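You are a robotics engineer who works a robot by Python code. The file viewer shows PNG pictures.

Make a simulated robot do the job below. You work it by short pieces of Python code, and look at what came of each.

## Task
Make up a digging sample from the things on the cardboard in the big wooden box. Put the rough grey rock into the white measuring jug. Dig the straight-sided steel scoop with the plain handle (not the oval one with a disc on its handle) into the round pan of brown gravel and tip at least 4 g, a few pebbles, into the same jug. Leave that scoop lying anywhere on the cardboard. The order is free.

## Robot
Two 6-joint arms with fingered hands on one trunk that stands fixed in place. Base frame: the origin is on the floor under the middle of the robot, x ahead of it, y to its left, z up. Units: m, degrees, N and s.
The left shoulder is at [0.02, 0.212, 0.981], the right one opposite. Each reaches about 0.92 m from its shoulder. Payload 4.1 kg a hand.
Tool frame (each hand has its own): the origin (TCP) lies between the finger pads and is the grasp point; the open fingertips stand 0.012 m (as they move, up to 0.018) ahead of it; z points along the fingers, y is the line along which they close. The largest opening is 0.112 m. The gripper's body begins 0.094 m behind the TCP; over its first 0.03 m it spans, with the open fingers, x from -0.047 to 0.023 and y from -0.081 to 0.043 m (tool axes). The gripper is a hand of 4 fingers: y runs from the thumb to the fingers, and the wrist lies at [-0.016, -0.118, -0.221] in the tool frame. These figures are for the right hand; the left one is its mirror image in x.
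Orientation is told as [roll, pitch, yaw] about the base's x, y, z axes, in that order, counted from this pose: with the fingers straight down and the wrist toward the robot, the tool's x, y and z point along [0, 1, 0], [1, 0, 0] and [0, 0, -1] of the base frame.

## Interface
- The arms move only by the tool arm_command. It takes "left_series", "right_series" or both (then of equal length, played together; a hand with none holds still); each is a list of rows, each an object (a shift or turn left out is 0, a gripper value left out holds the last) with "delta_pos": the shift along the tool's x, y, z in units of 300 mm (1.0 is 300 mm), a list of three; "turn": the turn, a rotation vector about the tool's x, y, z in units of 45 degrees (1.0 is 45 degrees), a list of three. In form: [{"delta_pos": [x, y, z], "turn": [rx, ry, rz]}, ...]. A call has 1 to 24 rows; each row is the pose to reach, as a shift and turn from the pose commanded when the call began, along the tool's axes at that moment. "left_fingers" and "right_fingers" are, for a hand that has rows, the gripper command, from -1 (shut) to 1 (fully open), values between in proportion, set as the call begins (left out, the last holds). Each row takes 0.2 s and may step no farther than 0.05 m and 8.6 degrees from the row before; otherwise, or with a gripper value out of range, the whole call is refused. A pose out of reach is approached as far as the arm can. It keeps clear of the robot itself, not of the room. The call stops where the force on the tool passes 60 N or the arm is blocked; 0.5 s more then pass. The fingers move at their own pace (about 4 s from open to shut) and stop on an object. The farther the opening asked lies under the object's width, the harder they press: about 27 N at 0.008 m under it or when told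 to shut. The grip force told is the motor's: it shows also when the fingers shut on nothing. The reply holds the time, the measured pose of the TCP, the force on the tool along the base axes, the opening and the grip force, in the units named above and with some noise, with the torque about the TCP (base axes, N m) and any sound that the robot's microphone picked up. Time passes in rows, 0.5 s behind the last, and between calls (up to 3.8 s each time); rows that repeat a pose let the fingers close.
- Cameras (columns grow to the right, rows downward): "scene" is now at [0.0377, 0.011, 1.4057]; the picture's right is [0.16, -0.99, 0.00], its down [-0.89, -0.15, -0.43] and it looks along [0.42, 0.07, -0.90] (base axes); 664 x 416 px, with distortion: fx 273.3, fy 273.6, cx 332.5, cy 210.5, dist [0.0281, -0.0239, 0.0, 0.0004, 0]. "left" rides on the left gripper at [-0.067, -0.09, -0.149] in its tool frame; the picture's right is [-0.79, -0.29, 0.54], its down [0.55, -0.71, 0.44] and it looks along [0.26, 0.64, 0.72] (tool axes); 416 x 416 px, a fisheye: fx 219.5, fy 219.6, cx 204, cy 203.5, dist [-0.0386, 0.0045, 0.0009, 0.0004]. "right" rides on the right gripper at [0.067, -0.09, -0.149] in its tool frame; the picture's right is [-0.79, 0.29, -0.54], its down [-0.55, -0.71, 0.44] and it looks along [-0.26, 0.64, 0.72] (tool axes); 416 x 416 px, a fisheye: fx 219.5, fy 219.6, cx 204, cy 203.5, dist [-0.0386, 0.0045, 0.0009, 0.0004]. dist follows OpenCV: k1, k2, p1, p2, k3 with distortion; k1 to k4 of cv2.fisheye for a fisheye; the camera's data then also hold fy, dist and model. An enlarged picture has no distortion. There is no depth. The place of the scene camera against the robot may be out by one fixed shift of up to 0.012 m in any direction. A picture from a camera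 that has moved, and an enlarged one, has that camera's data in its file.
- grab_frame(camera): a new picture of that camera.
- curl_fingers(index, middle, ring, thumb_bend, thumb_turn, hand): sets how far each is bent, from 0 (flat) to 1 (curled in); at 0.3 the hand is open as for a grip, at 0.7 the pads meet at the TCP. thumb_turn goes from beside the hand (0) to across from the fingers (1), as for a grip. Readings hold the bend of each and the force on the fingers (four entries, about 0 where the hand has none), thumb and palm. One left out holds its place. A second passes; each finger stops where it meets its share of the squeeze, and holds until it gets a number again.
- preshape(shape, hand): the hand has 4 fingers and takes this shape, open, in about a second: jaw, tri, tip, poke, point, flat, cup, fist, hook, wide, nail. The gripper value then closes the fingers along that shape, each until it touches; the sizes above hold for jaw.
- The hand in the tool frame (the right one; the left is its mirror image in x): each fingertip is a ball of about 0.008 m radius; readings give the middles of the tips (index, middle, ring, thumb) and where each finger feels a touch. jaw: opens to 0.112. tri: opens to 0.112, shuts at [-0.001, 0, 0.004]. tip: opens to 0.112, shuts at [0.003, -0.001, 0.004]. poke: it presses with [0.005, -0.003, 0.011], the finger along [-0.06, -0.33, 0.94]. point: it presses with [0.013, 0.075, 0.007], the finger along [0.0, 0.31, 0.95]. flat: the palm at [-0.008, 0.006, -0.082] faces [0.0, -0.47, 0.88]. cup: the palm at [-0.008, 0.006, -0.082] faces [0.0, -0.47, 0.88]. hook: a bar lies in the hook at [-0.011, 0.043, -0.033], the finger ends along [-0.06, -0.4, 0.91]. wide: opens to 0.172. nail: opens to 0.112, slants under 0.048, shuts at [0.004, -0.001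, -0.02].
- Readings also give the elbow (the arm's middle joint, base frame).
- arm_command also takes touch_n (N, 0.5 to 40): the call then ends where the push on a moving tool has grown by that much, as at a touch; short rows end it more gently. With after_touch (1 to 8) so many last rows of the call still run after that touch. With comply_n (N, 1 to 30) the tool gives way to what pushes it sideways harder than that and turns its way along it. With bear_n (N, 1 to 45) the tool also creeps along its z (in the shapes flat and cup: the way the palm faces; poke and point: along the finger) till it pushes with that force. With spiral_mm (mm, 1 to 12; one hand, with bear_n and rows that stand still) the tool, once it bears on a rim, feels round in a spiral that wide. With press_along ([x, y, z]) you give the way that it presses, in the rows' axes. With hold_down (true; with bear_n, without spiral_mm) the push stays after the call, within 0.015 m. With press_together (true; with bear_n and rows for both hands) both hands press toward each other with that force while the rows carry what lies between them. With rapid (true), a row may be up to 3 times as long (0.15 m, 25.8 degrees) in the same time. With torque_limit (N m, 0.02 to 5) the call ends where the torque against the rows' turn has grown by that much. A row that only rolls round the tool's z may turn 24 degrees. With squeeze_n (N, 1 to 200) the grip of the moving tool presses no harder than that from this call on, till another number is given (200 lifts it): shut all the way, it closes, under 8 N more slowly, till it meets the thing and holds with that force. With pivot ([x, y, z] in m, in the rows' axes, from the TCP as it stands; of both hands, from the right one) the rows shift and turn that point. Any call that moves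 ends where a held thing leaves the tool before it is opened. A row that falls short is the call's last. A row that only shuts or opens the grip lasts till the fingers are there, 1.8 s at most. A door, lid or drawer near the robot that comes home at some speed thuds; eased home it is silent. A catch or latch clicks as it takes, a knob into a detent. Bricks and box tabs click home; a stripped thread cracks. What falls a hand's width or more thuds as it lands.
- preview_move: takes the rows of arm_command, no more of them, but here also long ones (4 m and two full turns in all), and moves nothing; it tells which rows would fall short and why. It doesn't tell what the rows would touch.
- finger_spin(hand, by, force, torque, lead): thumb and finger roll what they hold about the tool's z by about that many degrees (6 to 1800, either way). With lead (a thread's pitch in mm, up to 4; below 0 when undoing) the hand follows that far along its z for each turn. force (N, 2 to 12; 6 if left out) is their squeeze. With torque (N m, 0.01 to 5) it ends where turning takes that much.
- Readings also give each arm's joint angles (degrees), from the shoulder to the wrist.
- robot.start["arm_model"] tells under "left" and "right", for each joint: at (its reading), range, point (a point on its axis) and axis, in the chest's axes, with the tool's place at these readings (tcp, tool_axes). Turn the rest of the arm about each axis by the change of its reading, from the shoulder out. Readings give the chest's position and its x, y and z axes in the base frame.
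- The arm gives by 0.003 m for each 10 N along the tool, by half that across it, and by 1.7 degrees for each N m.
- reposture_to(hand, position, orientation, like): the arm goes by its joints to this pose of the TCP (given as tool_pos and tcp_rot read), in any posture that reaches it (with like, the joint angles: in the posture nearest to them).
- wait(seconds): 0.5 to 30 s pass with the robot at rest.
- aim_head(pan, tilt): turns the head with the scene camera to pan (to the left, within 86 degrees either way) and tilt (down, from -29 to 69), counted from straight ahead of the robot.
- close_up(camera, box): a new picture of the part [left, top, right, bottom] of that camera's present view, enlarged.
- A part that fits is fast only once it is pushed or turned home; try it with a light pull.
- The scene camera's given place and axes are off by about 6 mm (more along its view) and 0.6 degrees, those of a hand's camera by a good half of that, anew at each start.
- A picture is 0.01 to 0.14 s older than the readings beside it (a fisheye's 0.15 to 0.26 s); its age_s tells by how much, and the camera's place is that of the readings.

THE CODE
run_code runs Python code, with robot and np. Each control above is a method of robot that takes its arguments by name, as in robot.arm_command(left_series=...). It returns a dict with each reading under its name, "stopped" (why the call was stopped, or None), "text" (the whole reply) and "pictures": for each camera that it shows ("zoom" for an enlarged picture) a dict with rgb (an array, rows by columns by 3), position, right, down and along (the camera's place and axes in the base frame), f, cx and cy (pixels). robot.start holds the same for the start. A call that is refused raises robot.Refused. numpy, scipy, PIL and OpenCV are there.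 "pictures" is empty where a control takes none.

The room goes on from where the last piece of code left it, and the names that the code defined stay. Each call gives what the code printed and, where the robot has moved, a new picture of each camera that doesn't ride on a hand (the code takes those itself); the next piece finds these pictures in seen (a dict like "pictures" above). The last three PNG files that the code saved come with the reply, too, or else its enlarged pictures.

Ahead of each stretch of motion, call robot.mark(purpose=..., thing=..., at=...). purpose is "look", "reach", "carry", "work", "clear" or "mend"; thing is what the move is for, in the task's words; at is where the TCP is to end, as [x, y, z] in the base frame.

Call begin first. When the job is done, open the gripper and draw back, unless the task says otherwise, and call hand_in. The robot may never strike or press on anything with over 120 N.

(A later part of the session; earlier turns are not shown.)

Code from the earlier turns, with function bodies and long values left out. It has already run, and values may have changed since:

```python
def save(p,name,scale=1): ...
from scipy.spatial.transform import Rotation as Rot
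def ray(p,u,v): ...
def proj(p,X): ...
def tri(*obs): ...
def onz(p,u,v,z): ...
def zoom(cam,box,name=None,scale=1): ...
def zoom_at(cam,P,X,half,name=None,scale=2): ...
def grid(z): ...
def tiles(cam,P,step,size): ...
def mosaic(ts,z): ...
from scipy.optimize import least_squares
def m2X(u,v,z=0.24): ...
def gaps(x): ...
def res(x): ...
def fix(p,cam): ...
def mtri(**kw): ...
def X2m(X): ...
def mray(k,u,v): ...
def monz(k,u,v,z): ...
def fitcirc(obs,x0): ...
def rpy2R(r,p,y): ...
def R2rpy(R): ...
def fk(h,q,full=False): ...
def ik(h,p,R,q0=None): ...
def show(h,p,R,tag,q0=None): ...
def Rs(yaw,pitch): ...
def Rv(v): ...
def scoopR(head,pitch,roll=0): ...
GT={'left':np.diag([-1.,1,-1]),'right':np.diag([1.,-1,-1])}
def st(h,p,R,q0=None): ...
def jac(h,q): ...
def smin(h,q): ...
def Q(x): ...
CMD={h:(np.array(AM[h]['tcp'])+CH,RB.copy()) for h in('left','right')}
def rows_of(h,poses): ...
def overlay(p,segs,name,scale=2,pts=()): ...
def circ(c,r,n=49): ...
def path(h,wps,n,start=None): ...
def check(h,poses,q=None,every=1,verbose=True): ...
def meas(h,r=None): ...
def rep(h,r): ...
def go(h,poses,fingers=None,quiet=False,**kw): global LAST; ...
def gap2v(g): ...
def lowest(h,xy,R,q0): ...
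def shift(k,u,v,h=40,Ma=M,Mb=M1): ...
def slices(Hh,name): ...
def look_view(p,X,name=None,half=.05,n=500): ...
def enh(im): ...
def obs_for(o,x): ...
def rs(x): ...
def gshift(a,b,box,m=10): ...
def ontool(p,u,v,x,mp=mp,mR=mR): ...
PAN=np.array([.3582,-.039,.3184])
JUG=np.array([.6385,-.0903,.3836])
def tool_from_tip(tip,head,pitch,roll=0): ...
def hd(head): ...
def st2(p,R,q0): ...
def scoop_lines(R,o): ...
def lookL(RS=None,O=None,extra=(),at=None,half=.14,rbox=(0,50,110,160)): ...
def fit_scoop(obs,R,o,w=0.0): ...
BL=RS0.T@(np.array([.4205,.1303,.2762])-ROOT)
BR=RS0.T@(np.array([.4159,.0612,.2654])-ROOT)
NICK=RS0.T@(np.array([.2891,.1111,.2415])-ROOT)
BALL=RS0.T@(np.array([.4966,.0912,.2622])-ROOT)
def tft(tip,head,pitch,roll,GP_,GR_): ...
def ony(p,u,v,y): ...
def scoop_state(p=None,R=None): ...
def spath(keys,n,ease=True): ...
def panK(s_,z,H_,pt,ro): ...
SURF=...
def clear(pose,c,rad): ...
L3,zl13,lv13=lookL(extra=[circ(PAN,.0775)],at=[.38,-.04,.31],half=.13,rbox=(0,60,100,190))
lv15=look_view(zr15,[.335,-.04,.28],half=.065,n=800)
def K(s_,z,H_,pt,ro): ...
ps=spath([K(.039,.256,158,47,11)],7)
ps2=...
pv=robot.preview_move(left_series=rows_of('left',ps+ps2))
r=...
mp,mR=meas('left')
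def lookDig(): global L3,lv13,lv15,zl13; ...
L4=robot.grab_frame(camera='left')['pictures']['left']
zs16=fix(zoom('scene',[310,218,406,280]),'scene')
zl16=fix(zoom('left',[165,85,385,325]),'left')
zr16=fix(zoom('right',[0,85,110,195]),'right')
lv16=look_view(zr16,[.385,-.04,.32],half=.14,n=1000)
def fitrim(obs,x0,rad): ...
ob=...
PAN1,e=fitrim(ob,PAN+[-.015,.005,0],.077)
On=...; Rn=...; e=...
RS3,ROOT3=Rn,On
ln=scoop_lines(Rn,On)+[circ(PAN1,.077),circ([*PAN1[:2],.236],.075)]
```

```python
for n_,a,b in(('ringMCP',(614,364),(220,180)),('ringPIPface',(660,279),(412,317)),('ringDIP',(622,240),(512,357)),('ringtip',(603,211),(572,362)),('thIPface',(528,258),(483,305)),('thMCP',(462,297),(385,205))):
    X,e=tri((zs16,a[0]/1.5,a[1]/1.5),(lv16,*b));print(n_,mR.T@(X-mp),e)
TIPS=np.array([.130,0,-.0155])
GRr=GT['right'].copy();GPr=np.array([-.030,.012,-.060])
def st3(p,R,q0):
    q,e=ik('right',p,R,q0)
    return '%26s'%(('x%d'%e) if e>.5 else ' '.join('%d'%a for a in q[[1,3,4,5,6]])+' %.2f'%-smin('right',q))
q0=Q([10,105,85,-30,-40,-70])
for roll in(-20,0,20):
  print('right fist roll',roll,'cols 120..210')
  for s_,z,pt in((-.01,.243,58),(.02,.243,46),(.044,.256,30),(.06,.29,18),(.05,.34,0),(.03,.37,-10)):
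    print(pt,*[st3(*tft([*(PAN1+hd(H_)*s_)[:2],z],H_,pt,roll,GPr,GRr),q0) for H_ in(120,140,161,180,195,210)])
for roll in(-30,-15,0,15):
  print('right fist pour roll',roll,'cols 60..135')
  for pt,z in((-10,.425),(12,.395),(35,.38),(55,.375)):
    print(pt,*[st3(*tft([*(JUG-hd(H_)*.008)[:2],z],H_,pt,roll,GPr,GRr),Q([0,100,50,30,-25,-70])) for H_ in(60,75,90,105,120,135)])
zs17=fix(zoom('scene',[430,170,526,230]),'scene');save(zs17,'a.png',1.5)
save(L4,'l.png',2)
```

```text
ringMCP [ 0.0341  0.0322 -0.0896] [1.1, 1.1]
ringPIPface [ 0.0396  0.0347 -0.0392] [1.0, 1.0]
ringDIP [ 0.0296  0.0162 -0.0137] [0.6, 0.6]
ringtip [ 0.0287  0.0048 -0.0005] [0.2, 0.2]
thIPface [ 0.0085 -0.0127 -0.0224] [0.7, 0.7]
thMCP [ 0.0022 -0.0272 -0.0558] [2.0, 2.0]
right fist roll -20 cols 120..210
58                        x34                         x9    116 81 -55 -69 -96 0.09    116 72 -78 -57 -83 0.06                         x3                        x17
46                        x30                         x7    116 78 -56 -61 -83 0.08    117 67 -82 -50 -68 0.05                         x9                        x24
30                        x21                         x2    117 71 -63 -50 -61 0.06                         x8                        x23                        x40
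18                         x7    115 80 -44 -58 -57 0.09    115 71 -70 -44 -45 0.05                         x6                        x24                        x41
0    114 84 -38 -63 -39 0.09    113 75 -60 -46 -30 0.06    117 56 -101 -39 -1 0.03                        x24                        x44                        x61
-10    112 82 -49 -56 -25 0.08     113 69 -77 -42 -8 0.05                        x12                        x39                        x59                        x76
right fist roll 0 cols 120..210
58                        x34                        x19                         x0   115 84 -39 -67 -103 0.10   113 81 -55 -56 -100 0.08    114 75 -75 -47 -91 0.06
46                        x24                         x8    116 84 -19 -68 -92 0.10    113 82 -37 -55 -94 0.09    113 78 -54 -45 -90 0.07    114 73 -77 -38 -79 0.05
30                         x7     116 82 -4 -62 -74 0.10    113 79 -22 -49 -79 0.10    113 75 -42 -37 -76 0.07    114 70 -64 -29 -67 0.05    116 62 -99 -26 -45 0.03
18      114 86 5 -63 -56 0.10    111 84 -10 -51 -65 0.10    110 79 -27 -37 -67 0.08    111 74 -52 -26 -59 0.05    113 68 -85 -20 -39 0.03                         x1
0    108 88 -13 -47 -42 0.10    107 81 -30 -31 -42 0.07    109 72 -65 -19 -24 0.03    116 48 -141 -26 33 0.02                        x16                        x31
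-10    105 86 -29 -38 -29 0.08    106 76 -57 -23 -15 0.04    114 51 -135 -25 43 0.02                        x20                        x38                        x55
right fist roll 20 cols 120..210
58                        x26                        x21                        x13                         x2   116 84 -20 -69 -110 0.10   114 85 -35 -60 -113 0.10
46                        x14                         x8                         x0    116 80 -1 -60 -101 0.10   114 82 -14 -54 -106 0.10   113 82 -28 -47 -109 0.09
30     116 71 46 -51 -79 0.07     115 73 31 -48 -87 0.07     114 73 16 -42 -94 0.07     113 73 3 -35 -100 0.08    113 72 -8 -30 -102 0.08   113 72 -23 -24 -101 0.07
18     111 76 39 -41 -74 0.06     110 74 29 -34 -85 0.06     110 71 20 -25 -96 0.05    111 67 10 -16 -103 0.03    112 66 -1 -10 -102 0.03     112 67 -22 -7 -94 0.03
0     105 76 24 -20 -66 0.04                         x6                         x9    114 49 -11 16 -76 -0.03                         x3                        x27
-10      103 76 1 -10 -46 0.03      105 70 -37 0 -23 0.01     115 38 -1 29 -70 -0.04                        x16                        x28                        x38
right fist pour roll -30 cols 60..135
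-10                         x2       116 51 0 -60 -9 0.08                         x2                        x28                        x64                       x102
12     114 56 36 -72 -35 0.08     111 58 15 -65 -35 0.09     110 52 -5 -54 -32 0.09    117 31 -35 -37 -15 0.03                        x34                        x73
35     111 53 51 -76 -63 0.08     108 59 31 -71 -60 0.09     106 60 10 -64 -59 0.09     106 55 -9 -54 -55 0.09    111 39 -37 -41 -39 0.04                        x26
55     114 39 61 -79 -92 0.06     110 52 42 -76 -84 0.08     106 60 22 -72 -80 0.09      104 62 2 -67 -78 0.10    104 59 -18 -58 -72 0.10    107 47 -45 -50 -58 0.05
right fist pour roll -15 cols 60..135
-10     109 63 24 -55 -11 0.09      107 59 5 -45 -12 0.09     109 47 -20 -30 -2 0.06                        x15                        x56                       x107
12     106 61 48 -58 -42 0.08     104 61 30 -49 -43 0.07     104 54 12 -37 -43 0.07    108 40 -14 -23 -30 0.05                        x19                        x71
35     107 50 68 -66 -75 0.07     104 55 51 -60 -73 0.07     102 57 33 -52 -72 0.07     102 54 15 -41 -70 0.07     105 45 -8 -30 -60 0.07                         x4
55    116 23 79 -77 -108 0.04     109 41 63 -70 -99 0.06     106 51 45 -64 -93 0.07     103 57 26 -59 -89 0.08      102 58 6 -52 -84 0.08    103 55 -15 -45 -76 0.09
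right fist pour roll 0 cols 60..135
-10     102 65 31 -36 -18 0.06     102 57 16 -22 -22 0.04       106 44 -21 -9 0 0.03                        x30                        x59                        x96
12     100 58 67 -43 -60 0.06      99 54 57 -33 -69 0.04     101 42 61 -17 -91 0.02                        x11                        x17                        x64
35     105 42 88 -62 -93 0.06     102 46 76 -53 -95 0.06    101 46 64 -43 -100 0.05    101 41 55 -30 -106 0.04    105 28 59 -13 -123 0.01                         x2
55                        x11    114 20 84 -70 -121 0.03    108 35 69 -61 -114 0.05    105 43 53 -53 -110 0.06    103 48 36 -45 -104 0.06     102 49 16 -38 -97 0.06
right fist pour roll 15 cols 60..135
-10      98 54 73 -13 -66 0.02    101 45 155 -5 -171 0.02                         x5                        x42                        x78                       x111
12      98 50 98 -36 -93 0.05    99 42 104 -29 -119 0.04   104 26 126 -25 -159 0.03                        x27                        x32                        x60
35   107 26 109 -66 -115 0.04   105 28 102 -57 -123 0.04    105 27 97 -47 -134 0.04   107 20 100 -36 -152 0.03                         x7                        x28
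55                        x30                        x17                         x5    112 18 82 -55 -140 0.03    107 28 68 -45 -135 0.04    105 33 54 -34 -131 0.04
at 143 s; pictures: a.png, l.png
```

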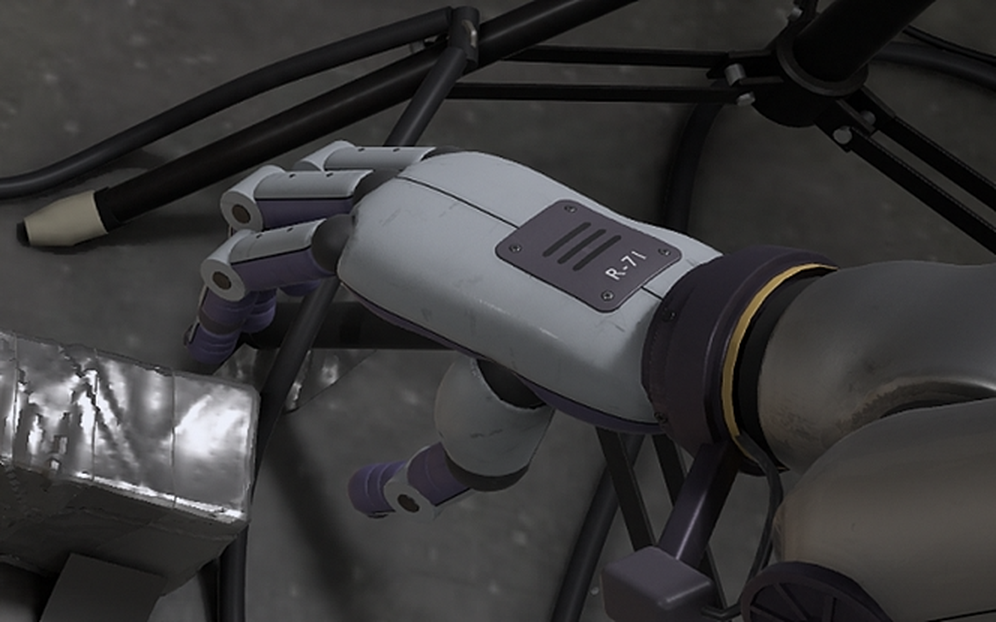

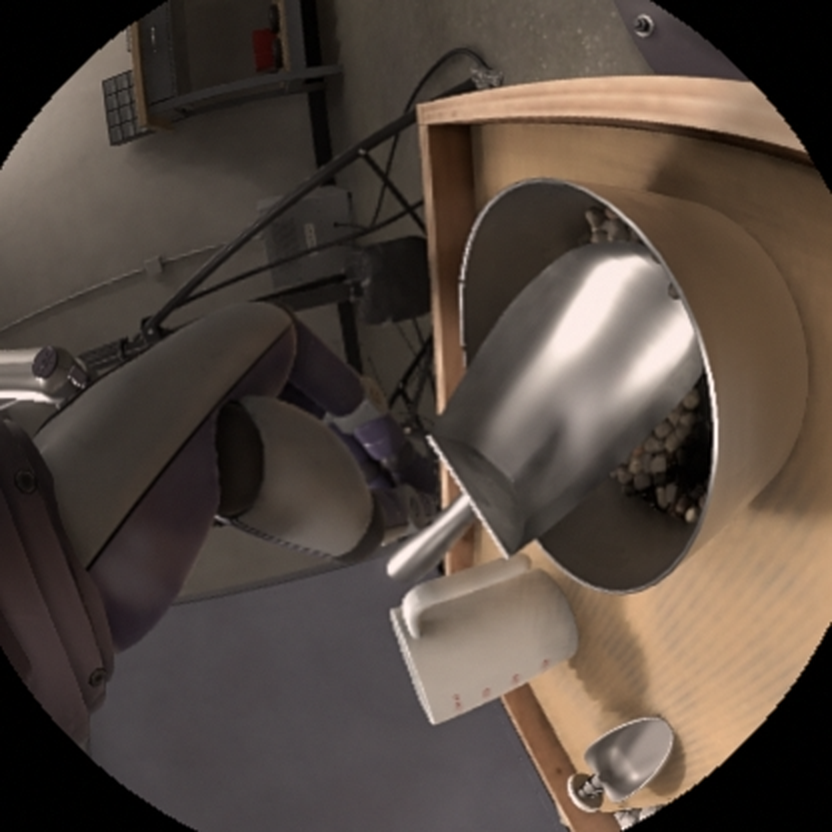

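```python
p0,R_0=CMD['left']
LPK=(np.array([.49,.24,.50]),rpy2R(5,-5,-58))
ps=path('left',[(p0+[-.004,.004,.035],R_0),([.415,.04,.47],rpy2R(38,0,-92)),LPK],17)
check('left',ps,every=3)
pv=robot.preview_move(left_series=rows_of('left',ps));print(pv['text']);assert 'fall short' not in pv['text']
robot.mark(purpose='clear',thing='straight-sided steel scoop',at=LPK[0].tolist())
r=go('left',ps,fingers=gap2v(.06),quiet=True);print(r['stopped'])
robot.mark(purpose='mend',thing='straight-sided steel scoop',at=[.475,-.09,.305])
r=robot.preshape(shape='hook',hand='right');LAST=r;rep('right',r)
zs17=fix(zoom('scene',[430,170,526,230]),'scene');save(zs17,'a.png',1.5)
R10=fix(robot.grab_frame(camera='right')['pictures']['right'],'right');L5=fix(robot.grab_frame(camera='left')['pictures']['left'],'left')
save(R10,'r.png',2);overlay(L5,scoop_lines(RS3,ROOT3)+[circ(PAN1,.077)],'l.png',2)
```

```text
0 [ 0.39  -0.056  0.375] [  56.    2. -107.] [   2.  116.   95.  -38.  -68. -110.] e0.0 dq1 s0.087 step 0.005 0.0
3 [ 0.389 -0.041  0.424] [  55.    2. -106.] [  -0.  108.  108.  -34.  -73. -111.] e0.0 dq4 s0.089 step 0.019 1.9
6 [0.412 0.032 0.468] [ 39.   0. -93.] [  1.  94. 119. -26. -65. -96.] e0.0 dq6 s0.102 step 0.032 7.9
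9 [0.441 0.114 0.488] [ 25.  -1. -80.] [  9.  82. 119. -27. -49. -79.] e0.0 dq6 s0.097 step 0.030 6.5
12 [0.47  0.191 0.498] [ 13.  -4. -67.] [ 19.  75. 114. -40. -35. -56.] e0.0 dq8 s0.070 step 0.025 5.4
15 [0.489 0.236 0.5  ] [  6.  -5. -59.] [ 25.  73. 108. -55. -29. -35.] e0.0 dq5 s0.053 step 0.011 2.3
16 [0.49 0.24 0.5 ] [  5.  -5. -58.] [ 25.  73. 107. -56. -29. -34.] e0.0 dq2 s0.052 step 0.004 0.8
every row is in reach
left fingertips at the last pose, as now bent (base frame): [[0.488, 0.23, 0.497], [0.502, 0.241, 0.498], [0.517, 0.251, 0.504], [0.488, 0.243, 0.497]]
err mm [-0.4 -2.   1.9] deg 0.3
None
stopped None t 152.4
  right_tool_pos [0.531, -0.3597, 0.5189]
  right_tcp_rot [-0.1, -5.0, 45.0]
  right_force [0.0, 0.4, 0.1]
  right_wrist_torque [0.0, 0.0, -0.01]
  right_finger_gap 0.0398
  right_gripper_force 0.0
  right_shape hook
  right_bend [0.42, 0.36, 0.43, 0.34, 0.18]
  right_finger forces [0.0, 0.0, 0.0, 0.0, 0.1, 0.0]
  right_fingertips [[0.012, 0.0498, -0.0055], [-0.0106, 0.0553, 0.0001], [-0.0327, 0.0465, -0.005], [0.0542, 0.0538, -0.0471]]
  right_joint angles [37.4, 69.9, 0.0, 94.0, -88.4, -26.0, 4.5]
at 153 s; pictures: scene, a.png, r.png, l.png
```

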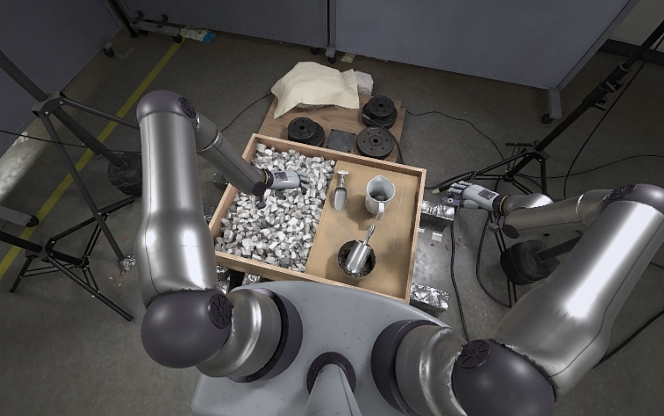

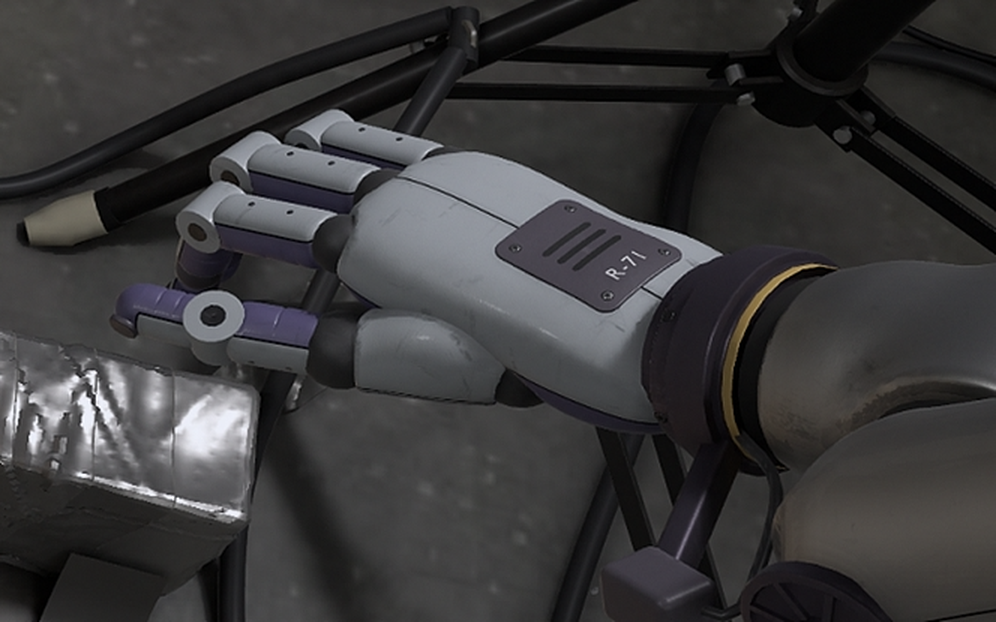

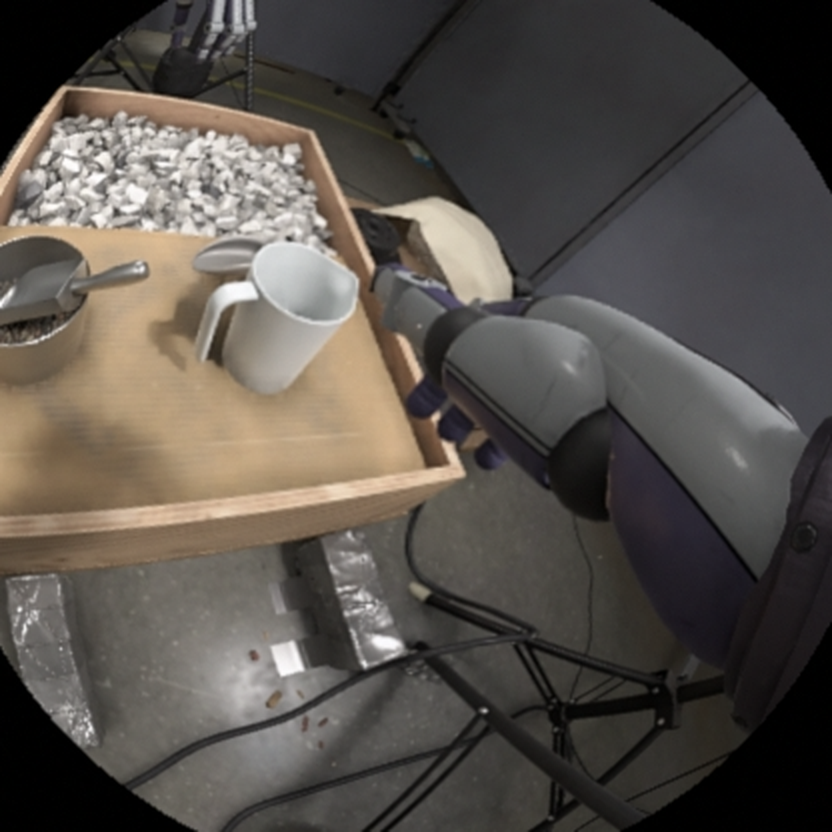

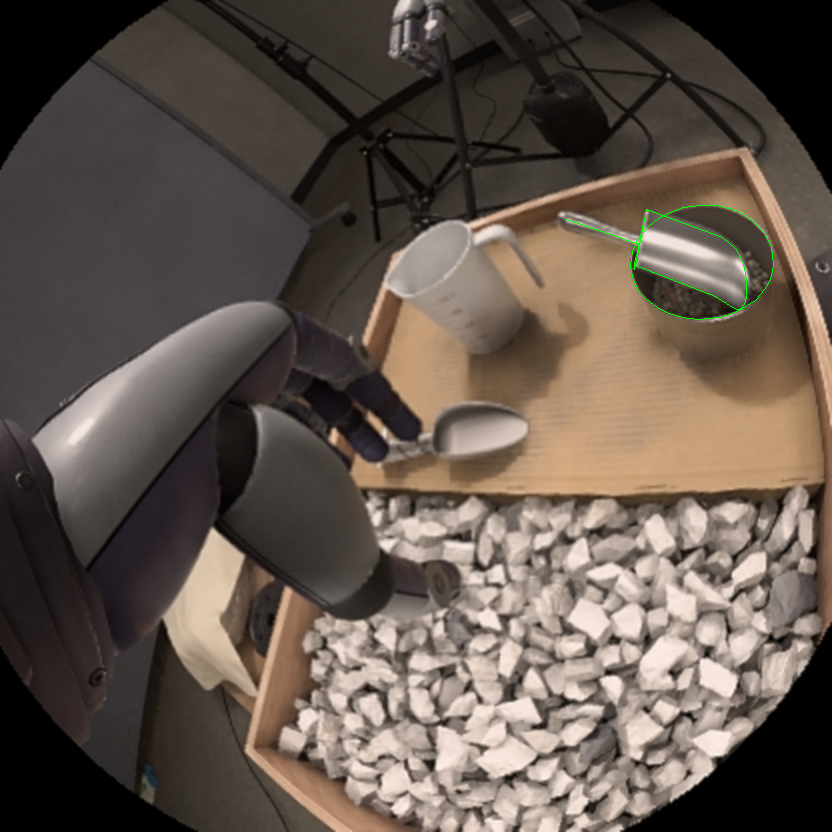

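```python
zs18=fix(zoom('scene',[310,218,406,280]),'scene');overlay(zs18,scoop_lines(RS3,ROOT3)+[circ(PAN1,.077)],'a.png',1.5)
HAX=BALL/np.linalg.norm(BALL)
RF=scoopR(161.6,35,8)@GT['right'];HP=ROOT3+RS3@(HAX*.043)
def at_handle(y,z,R=None):
    R=RF if R is None else R;return (HP-R@[0,y,z],R)
print('handle dir in tool',RF.T@RS3@HAX,R2rpy(RF))
w=[at_handle(-.03,.06),at_handle(-.024,.0),at_handle(-.008,-.04),at_handle(.002,-.062)]
ps=path('right',[([.49,-.2,.47],Rot.from_rotvec(Rot.from_matrix(RF@CMD['right'][1].T).as_rotvec()*.55).as_matrix()@CMD['right'][1])]+w,22)
check('right',ps,every=2)
def capsule_pts(a,b,r,n=5): return [(np.array(a)+(np.array(b)-a)*t,r) for t in np.linspace(0,1,n)]
HANDP=capsule_pts([0,-.064,.002],[0,-.066,-.05],.011)+capsule_pts([0,-.06,-.055],[0,-.04,-.095],.018)
for x,py in((.011,.032),(-.011,.042),(-.031,.035)): HANDP+=capsule_pts([x,.008,.003],[x,py,-.037],.009)+capsule_pts([x,py,-.037],[x,.035,-.085],.011)
SCP=[(ROOT3+RS3@s,0) for s in SURF[:-20]]+[(ROOT3+RS3@[0,y,.0155],0) for y in np.linspace(-.035,.035,9)]+[(ROOT3+RS3@(HAX*d),.0105) for d in np.linspace(0,.079,12)]+[(c,0) for c in circ(PAN1,.0775)]+[(c,0) for c in circ(JUG,.06)]+capsule_pts([.54,-.1,.38],[.545,-.1,.26],.014,10)
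A_=np.array([a for a,_ in SCP]);Ar=np.array([b for _,b in SCP]);B_=np.array([a for a,_ in HANDP]);Br=np.array([b for _,b in HANDP])
print([round(float((np.linalg.norm((B_@R.T+p)[:,None]-A_[None],axis=2)-Br[:,None]-Ar[None]).min()*1000)) for p,R in ps])
pv=robot.preview_move(right_series=rows_of('right',ps));print(pv['text'])
```

```text
handle dir in tool [-0.999   0.0209  0.0391] [-35.2637   6.5462  66.9913]
0 [ 0.53  -0.357  0.519] [-0. -5. 45.] [ 37.  70.  94. -87. -26.   3.] e0.0 dq1 s-0.035 step 0.003 0.4
2 [ 0.526 -0.338  0.514] [-3. -5. 47.] [ 34.  70.  98. -74. -26. -11.] e0.0 dq9 s-0.039 step 0.013 2.0
4 [ 0.518 -0.303  0.504] [-8. -4. 50.] [ 29.  71. 103. -53. -28. -33.] e0.0 dq11 s-0.051 step 0.021 3.0
6 [ 0.506 -0.256  0.489] [-14.  -2.  54.] [ 22.  75. 107. -34. -34. -53.] e0.0 dq10 s-0.071 step 0.027 3.6
8 [ 0.49 -0.2   0.47] [-20.  -0.  58.] [ 15.  80. 109. -20. -43. -67.] e0.0 dq6 s-0.095 step 0.031 3.7
10 [ 0.464 -0.128  0.45 ] [-27.   2.  62.] [  4.  89. 110.  -7. -55. -76.] e0.0 dq6 s-0.113 step 0.043 4.4
12 [ 0.433 -0.055  0.428] [-33.   5.  66.] [-10.  99. 106.   4. -64. -78.] e0.0 dq7 s-0.106 step 0.038 3.5
14 [ 0.419 -0.023  0.4  ] [-35.   7.  67.] [-15. 107.  99.   8. -64. -79.] e0.0 dq3 s-0.102 step 0.018 0.9
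16 [ 0.445 -0.044  0.354] [-35.   7.  67.] [ -7. 111.  88.   3. -58. -83.] e0.0 dq6 s-0.102 step 0.033 0.0
18 [ 0.459 -0.072  0.322] [-35.   7.  67.] [  1. 113.  81.  -3. -53. -86.] e0.0 dq3 s-0.101 step 0.020 0.0
20 [ 0.466 -0.088  0.305] [-35.   7.  67.] [  5. 115.  77.  -7. -50. -87.] e0.0 dq2 s-0.100 step 0.009 0.0
21 [ 0.467 -0.09   0.303] [-35.   7.  67.] [  5. 115.  76.  -7. -50. -87.] e0.0 dq1 s-0.100 step 0.003 0.0
[245, 239, 229, 216, 200, 181, 158, 133, 110, 90, 61, 44, 47, 53, 44, 25, 13, 13, 16, 15, 12, 10]
every row is in reach
right fingertips at the last pose, as now bent (base frame): [[0.473, -0.042, 0.297], [0.496, -0.045, 0.303], [0.507, -0.056, 0.321], [0.423, -0.012, 0.302]]
at 157 s; pictures: scene, a.png
```

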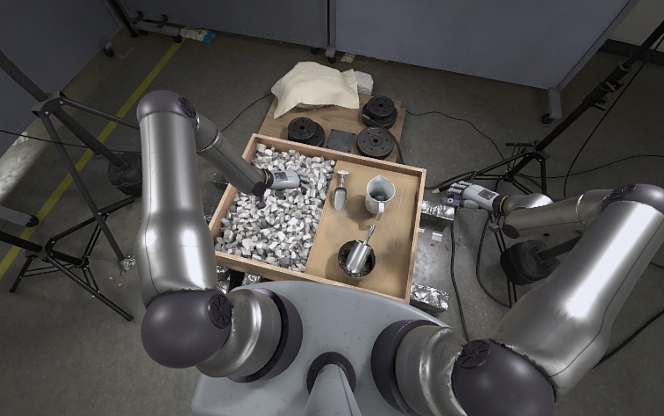

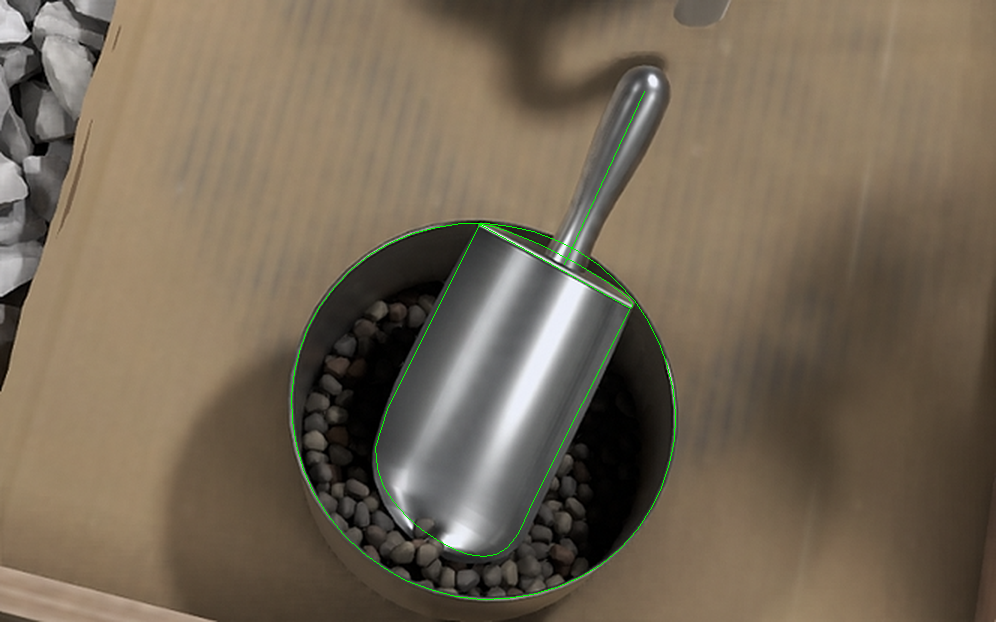

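```python
robot.mark(purpose='mend',thing='straight-sided steel scoop',at=ps[-1][0].tolist())
r=robot.curl_fingers(index=.7,middle=.7,ring=.7,thumb_bend=.3,thumb_turn=.97,hand='right');LAST=r;rep('right',r)
ft=np.array(r['right_fingertips'])
def lookR(RS,O,extra=(),at=None,half=.12,lbox=(265,60,400,190),rbox=(60,130,330,400)):
    ln=scoop_lines(RS,O)+list(extra)
    Rr=fix(robot.grab_frame(camera='right')['pictures']['right'],'right');overlay(Rr,ln,'r.png',2)
    zl=fix(zoom('left',lbox),'left');lv=look_view(zl,O if at is None else at,half=half,n=800);overlay(lv,ln,'c.png',1)
    return Rr,lv
if ft[3,1]<-.055 and abs(ft[3,0])<.01 and ft[:3,1].min()>.002:
    r=go('right',ps)
    R11,lv18=lookR(RS3,ROOT3,[circ(PAN1,.077)])
    zs18=fix(zoom('scene',[320,208,416,268]),'scene');overlay(zs18,scoop_lines(RS3,ROOT3),'a.png',1.5)
```

```text
stopped None t 158.7
  right_tool_pos [0.531, -0.3596, 0.5189]
  right_tcp_rot [-0.1, -5.1, 45.0]
  right_force [-0.2, -0.2, -0.9]
  right_mean force [-0.14, -0.15, 0.05]
  right_wrist_torque [0.03, 0.0, 0.03]
  right_finger_gap 0.0788
  right_gripper_force 0.1
  right_shape fingers
  right_bend [0.54, 0.5, 0.54, 0.32, 0.26]
  right_finger forces [0.0, 0.0, 0.0, 0.1, 0.0, 0.1]
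  right_fingertips [[0.0098, 0.0315, -0.0001], [-0.0109, 0.0346, 0.008], [-0.03, 0.0299, 0.0023], [0.0906, -0.0003, -0.0338]]
  right_joint angles [37.4, 69.9, 0.0, 94.0, -88.4, -26.0, 4.5]
at 159 s; pictures: scene
```

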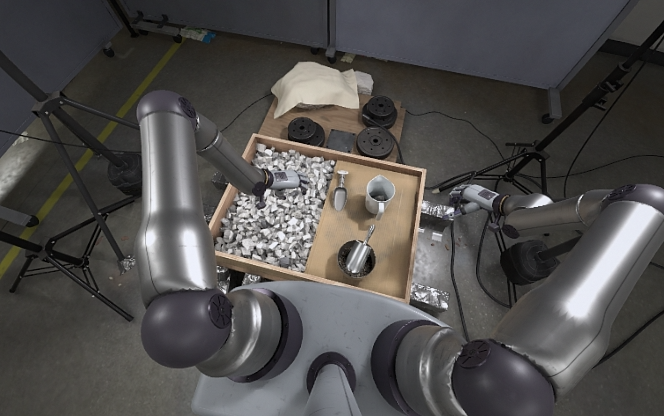

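```python
pv=robot.preview_move(right_series=[{'delta_pos':[0,0,0],'turn':[0,0,0]}]);print(pv['text'])
mp,mR=meas('right');print((np.array(pv['right fingertips at the last pose, as now bent (base frame)'])-CMD['right'][0])@CMD['right'][1])
zs17=fix(zoom('scene',[430,170,526,230]),'scene');save(zs17,'a.png',1.5)
save(robot.grab_frame(camera='right')['pictures']['right'],'r.png',2)
```

```text
every row is in reach
right fingertips at the last pose, as now bent (base frame): [[0.531, -0.348, 0.516], [0.543, -0.361, 0.516], [0.556, -0.374, 0.52], [0.481, -0.401, 0.512]]
[[ 0.0078  0.0088  0.0048]
 [-0.0099  0.0081  0.0047]
 [-0.0283  0.0085  0.0007]
 [ 0.0057 -0.0641  0.0024]]
at 163 s; pictures: scene, a.png, r.png
```

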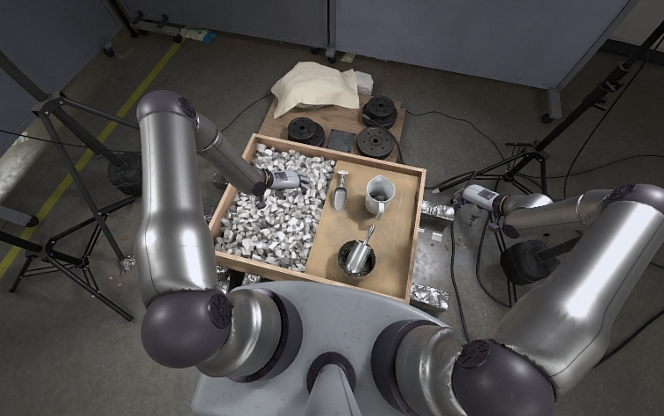

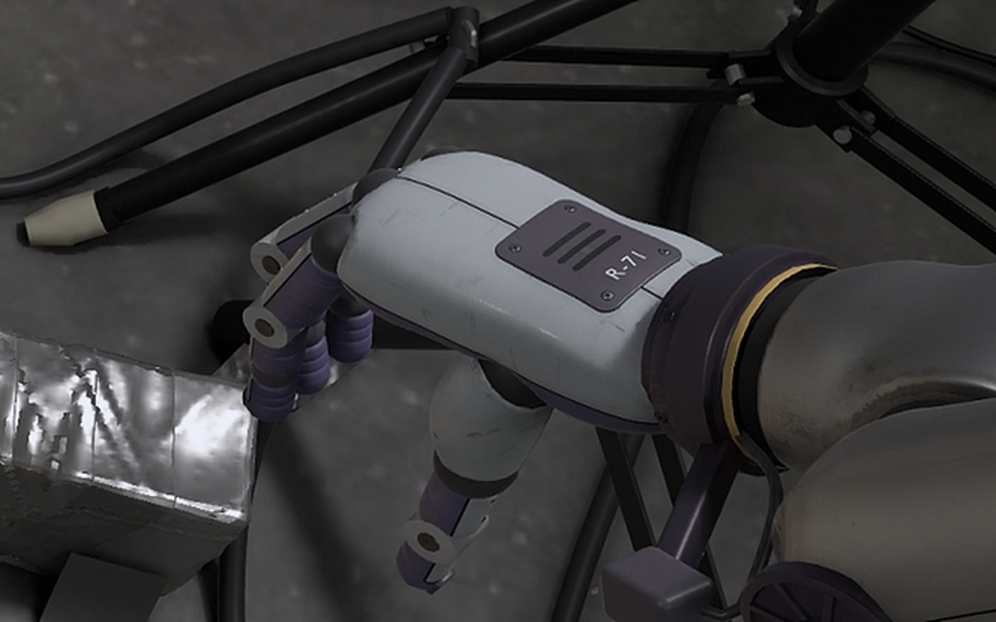

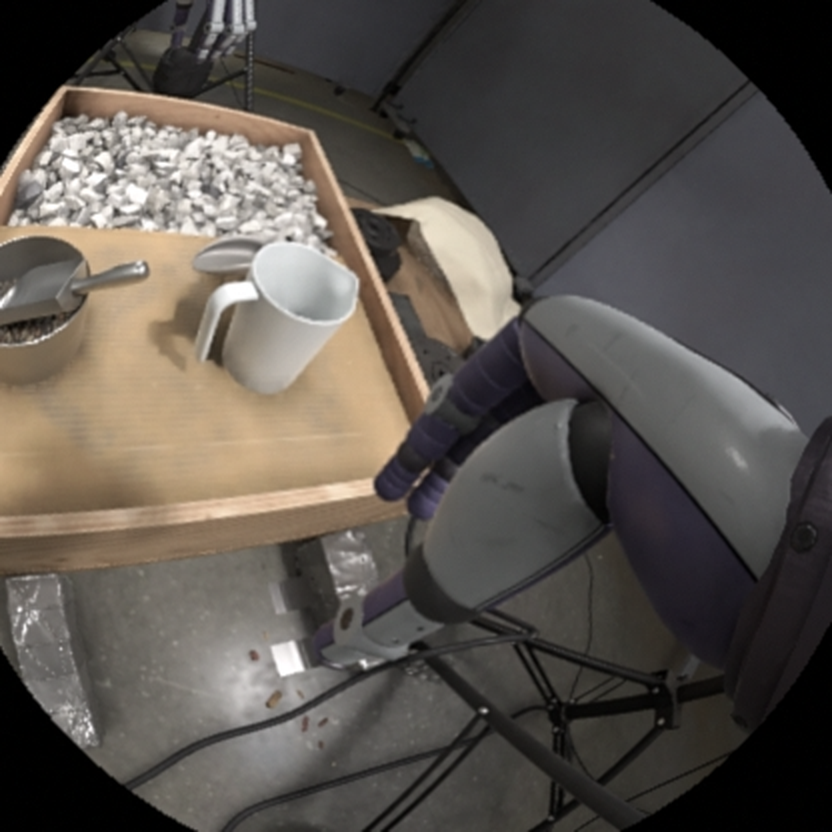

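```python
robot.mark(purpose='mend',thing='straight-sided steel scoop',at=ps[-1][0].tolist())
r=go('right',ps)
R11,lv18=lookR(RS3,ROOT3,[circ(PAN1,.077)])
zs18=fix(zoom('scene',[320,208,416,268]),'scene');overlay(zs18,scoop_lines(RS3,ROOT3),'a.png',1.5)
mp,mR=meas('right');print('root',mR.T@(ROOT3-mp),'ball',mR.T@(ROOT3+RS3@BALL-mp))
```

```text
stopped None t 167.8
  right_tool_pos [0.4691, -0.0881, 0.301]
  right_tcp_rot [-35.6, 6.4, 67.2]
  right_force [0.2, 0.7, -0.1]
  right_wrist_torque [0.01, 0.02, -0.01]
  right_finger_gap 0.0575
  right_gripper_force 0.1
  right_shape fingers
  right_bend [0.7, 0.7, 0.7, 0.33, 0.95]
  right_finger forces [0.0, 0.0, 0.0, 0.0, 0.1, 0.0]
  right_fingertips [[0.0073, 0.0081, 0.004], [-0.0111, 0.0084, 0.0037], [-0.0293, 0.008, -0.0001], [0.0047, -0.0647, 0.0026]]
  right_joint angles [5.1, 115.3, 0.0, 75.5, -7.3, -50.0, -86.8]
  right joints allow a turn about the tool's z of [10.0, -30.0]
err mm [ 1.8  2.  -1.8] deg 0.4
root [ 0.0424 -0.0013 -0.0657] ball [-0.0361  0.0003 -0.0621]
at 169 s; pictures: scene, r.png, c.png, a.png
```

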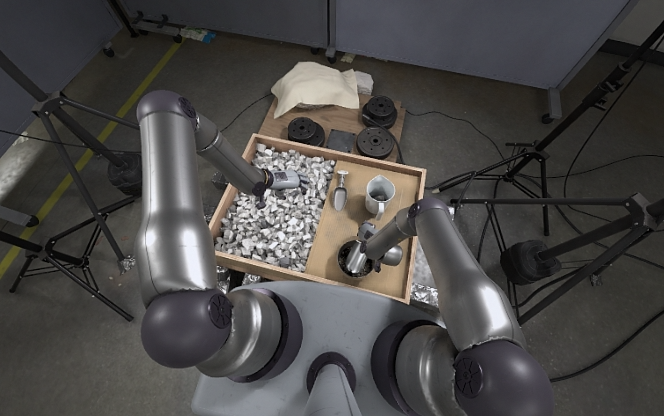

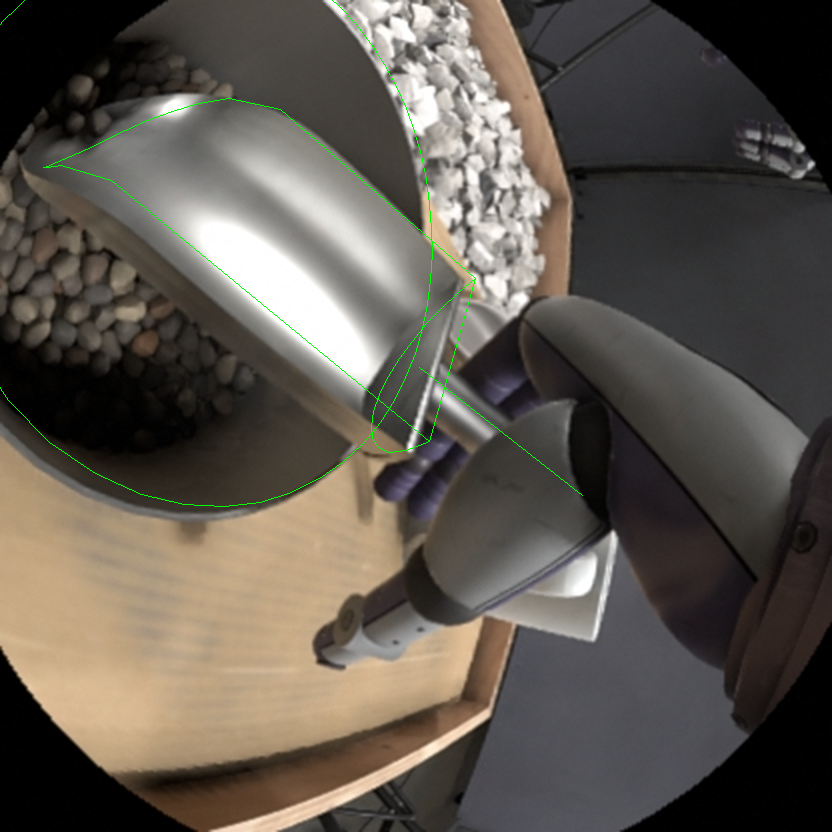

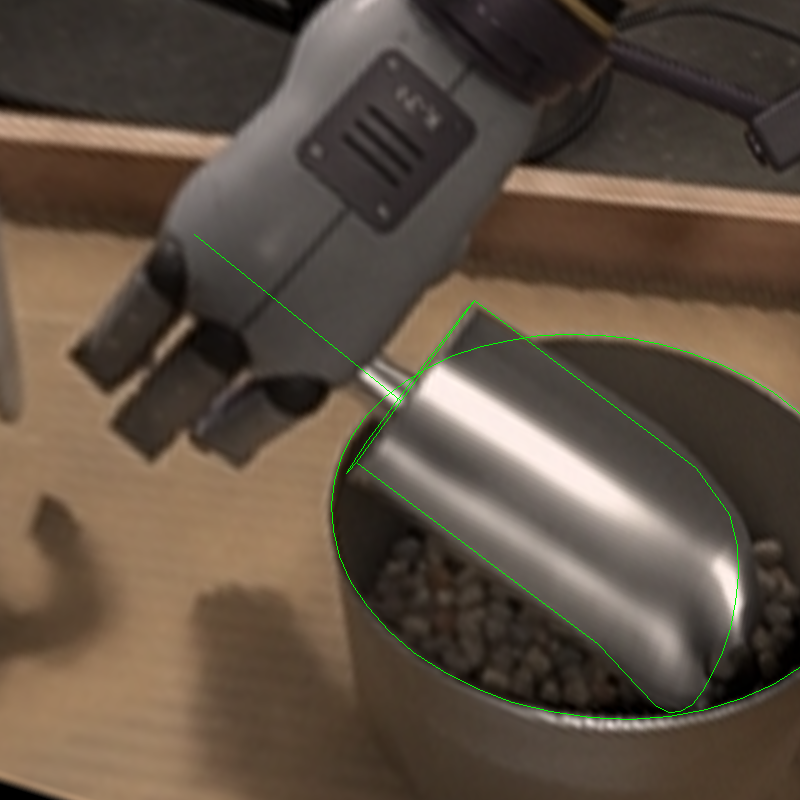

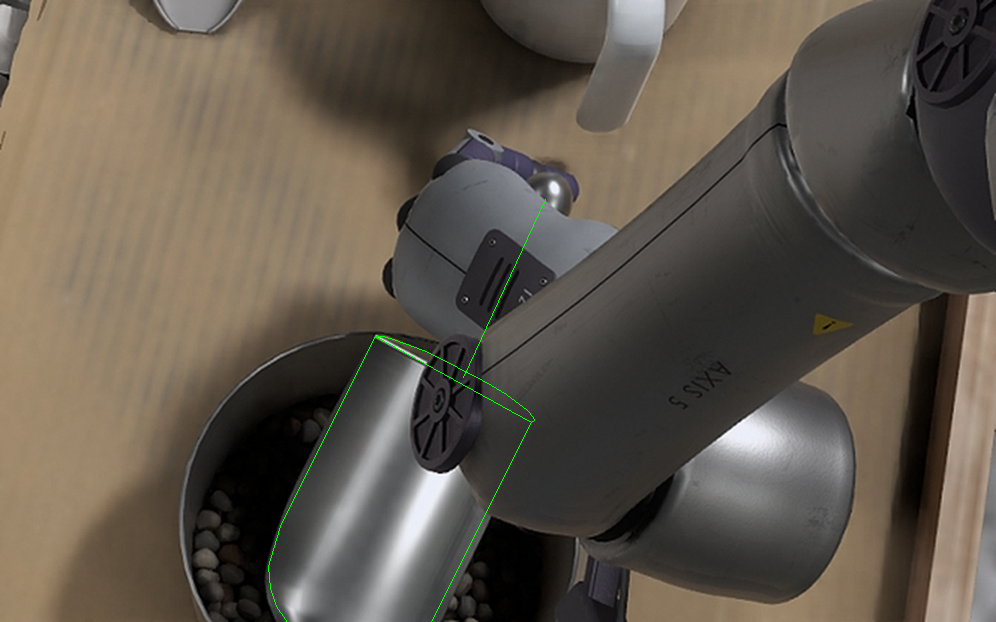

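```python
robot.mark(purpose='mend',thing='straight-sided steel scoop',at=CMD['right'][0].tolist())
r=robot.curl_fingers(index=.84,middle=.84,ring=.84,hand='right');LAST=r;rep('right',r)
R11,lv18=lookR(RS3,ROOT3,[circ(PAN1,.077)])
zr19=zoom('right',[175,130,300,265],'b.png',2)
zs18=fix(zoom('scene',[325,210,411,264]),'scene');save(zs18,'a.png',1.5)
```

```text
stopped None t 170.1
  right_tool_pos [0.4691, -0.088, 0.3012]
  right_tcp_rot [-35.6, 6.4, 67.2]
  right_force [0.3, -0.3, -0.5]
  right_mean force [0.03, 0.15, 0.17]
  right_wrist_torque [0.01, 0.05, 0.0]
  right_finger_gap 0.0459
  right_gripper_force 0.1
  right_shape fingers
  right_bend [0.76, 0.81, 0.81, 0.33, 0.95]
  right_finger forces [0.0, 0.1, 0.1, 0.1, 0.0, 0.1]
  right_fingertips [[0.0061, -0.0046, -0.0029], [-0.0112, -0.0128, -0.0125], [-0.0272, -0.0132, -0.0151], [0.0047, -0.0647, 0.0026]]
  right_joint angles [5.0, 115.3, 0.0, 75.5, -7.2, -50.0, -86.8]
at 171 s; pictures: scene, c.png, b.png, a.png
```

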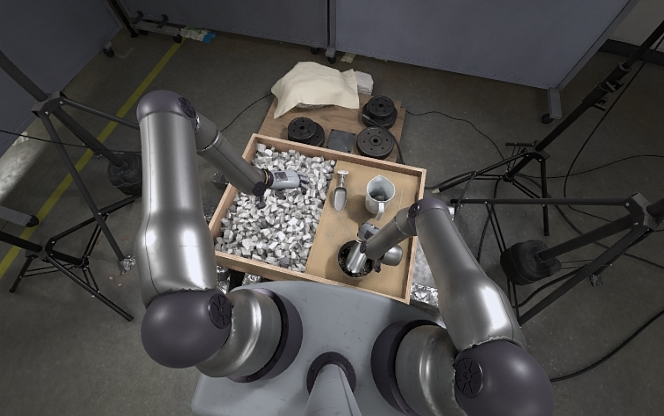

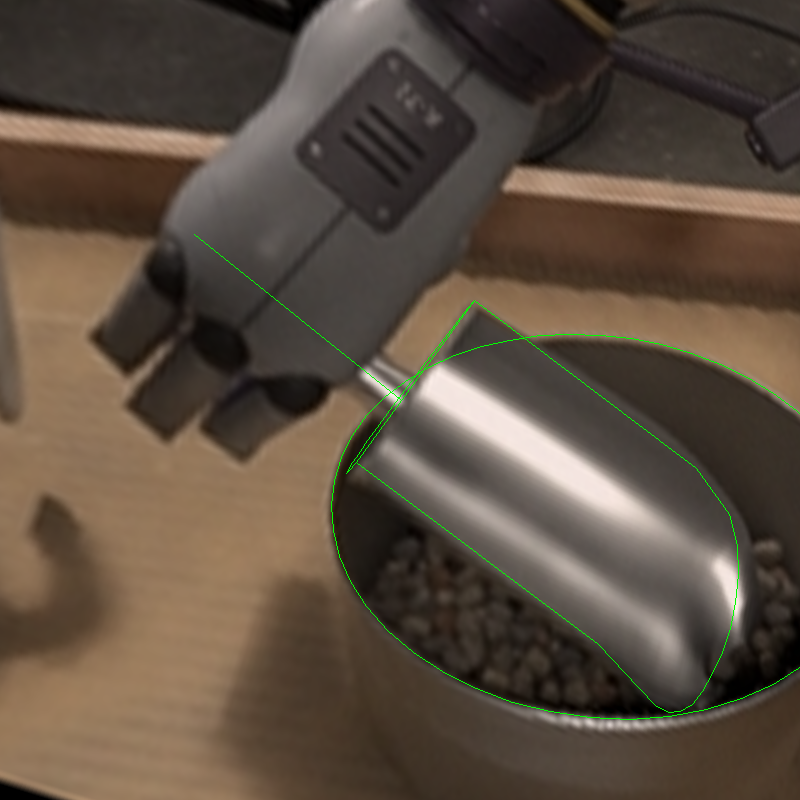

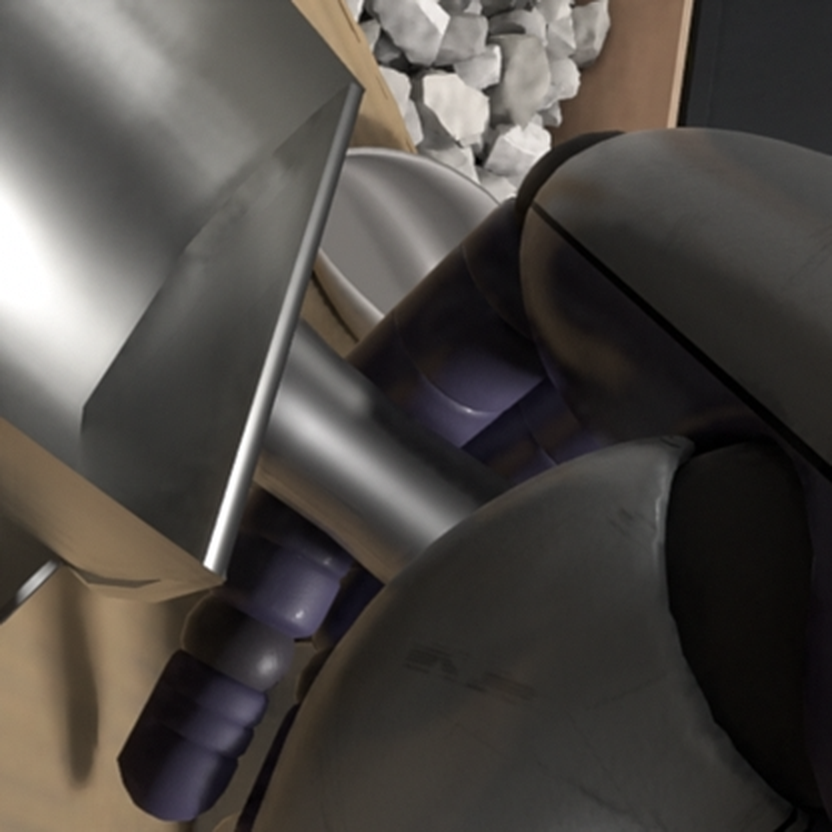

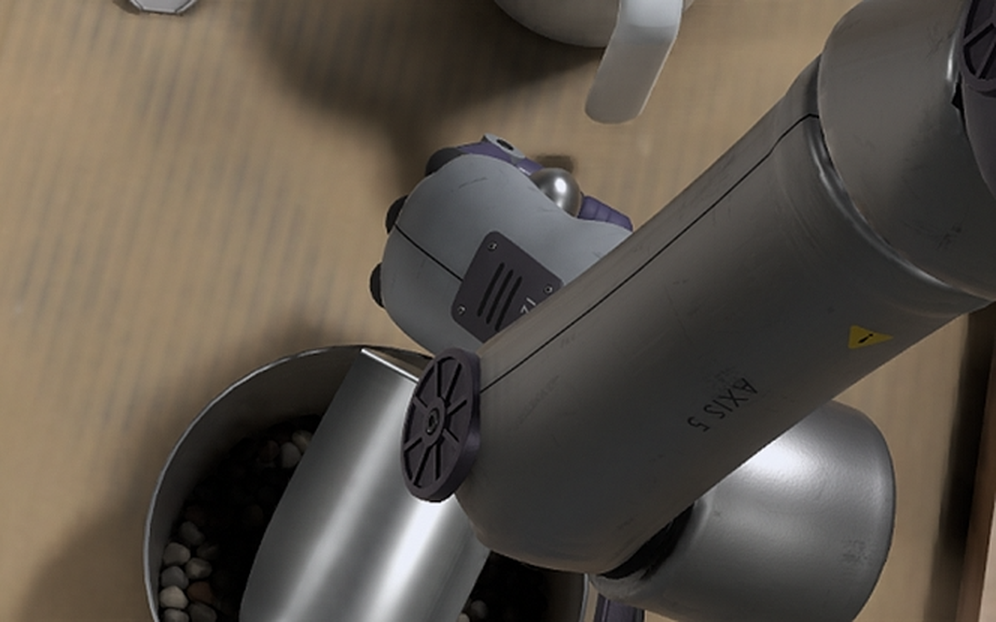

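```python
def tips_now(h='right'):
    pv=robot.preview_move(**{h+'_series':[{'delta_pos':[0,0,0],'turn':[0,0,0]}]})
    return (np.array(pv[h+' fingertips at the last pose, as now bent (base frame)'])-CMD[h][0])@CMD[h][1]
T84=tips_now();print(T84)
zr19=zoom('right',[175,130,300,265],'b.png',2)
zs19=fix(zoom('scene',[325,210,411,264]),'scene');save(zs19,'a.png',1.5)
zl=fix(zoom('left',[268,85,330,147]),'left');lv19=look_view(zl,HP,half=.07,n=800);save(lv19,'c.png')
```

```text
[[ 0.0054 -0.0148 -0.0168]
 [-0.0104 -0.0141 -0.0181]
 [-0.0263 -0.0161 -0.0213]
 [ 0.0058 -0.0642  0.0022]]
at 176 s; pictures: scene, b.png, a.png, c.png
```

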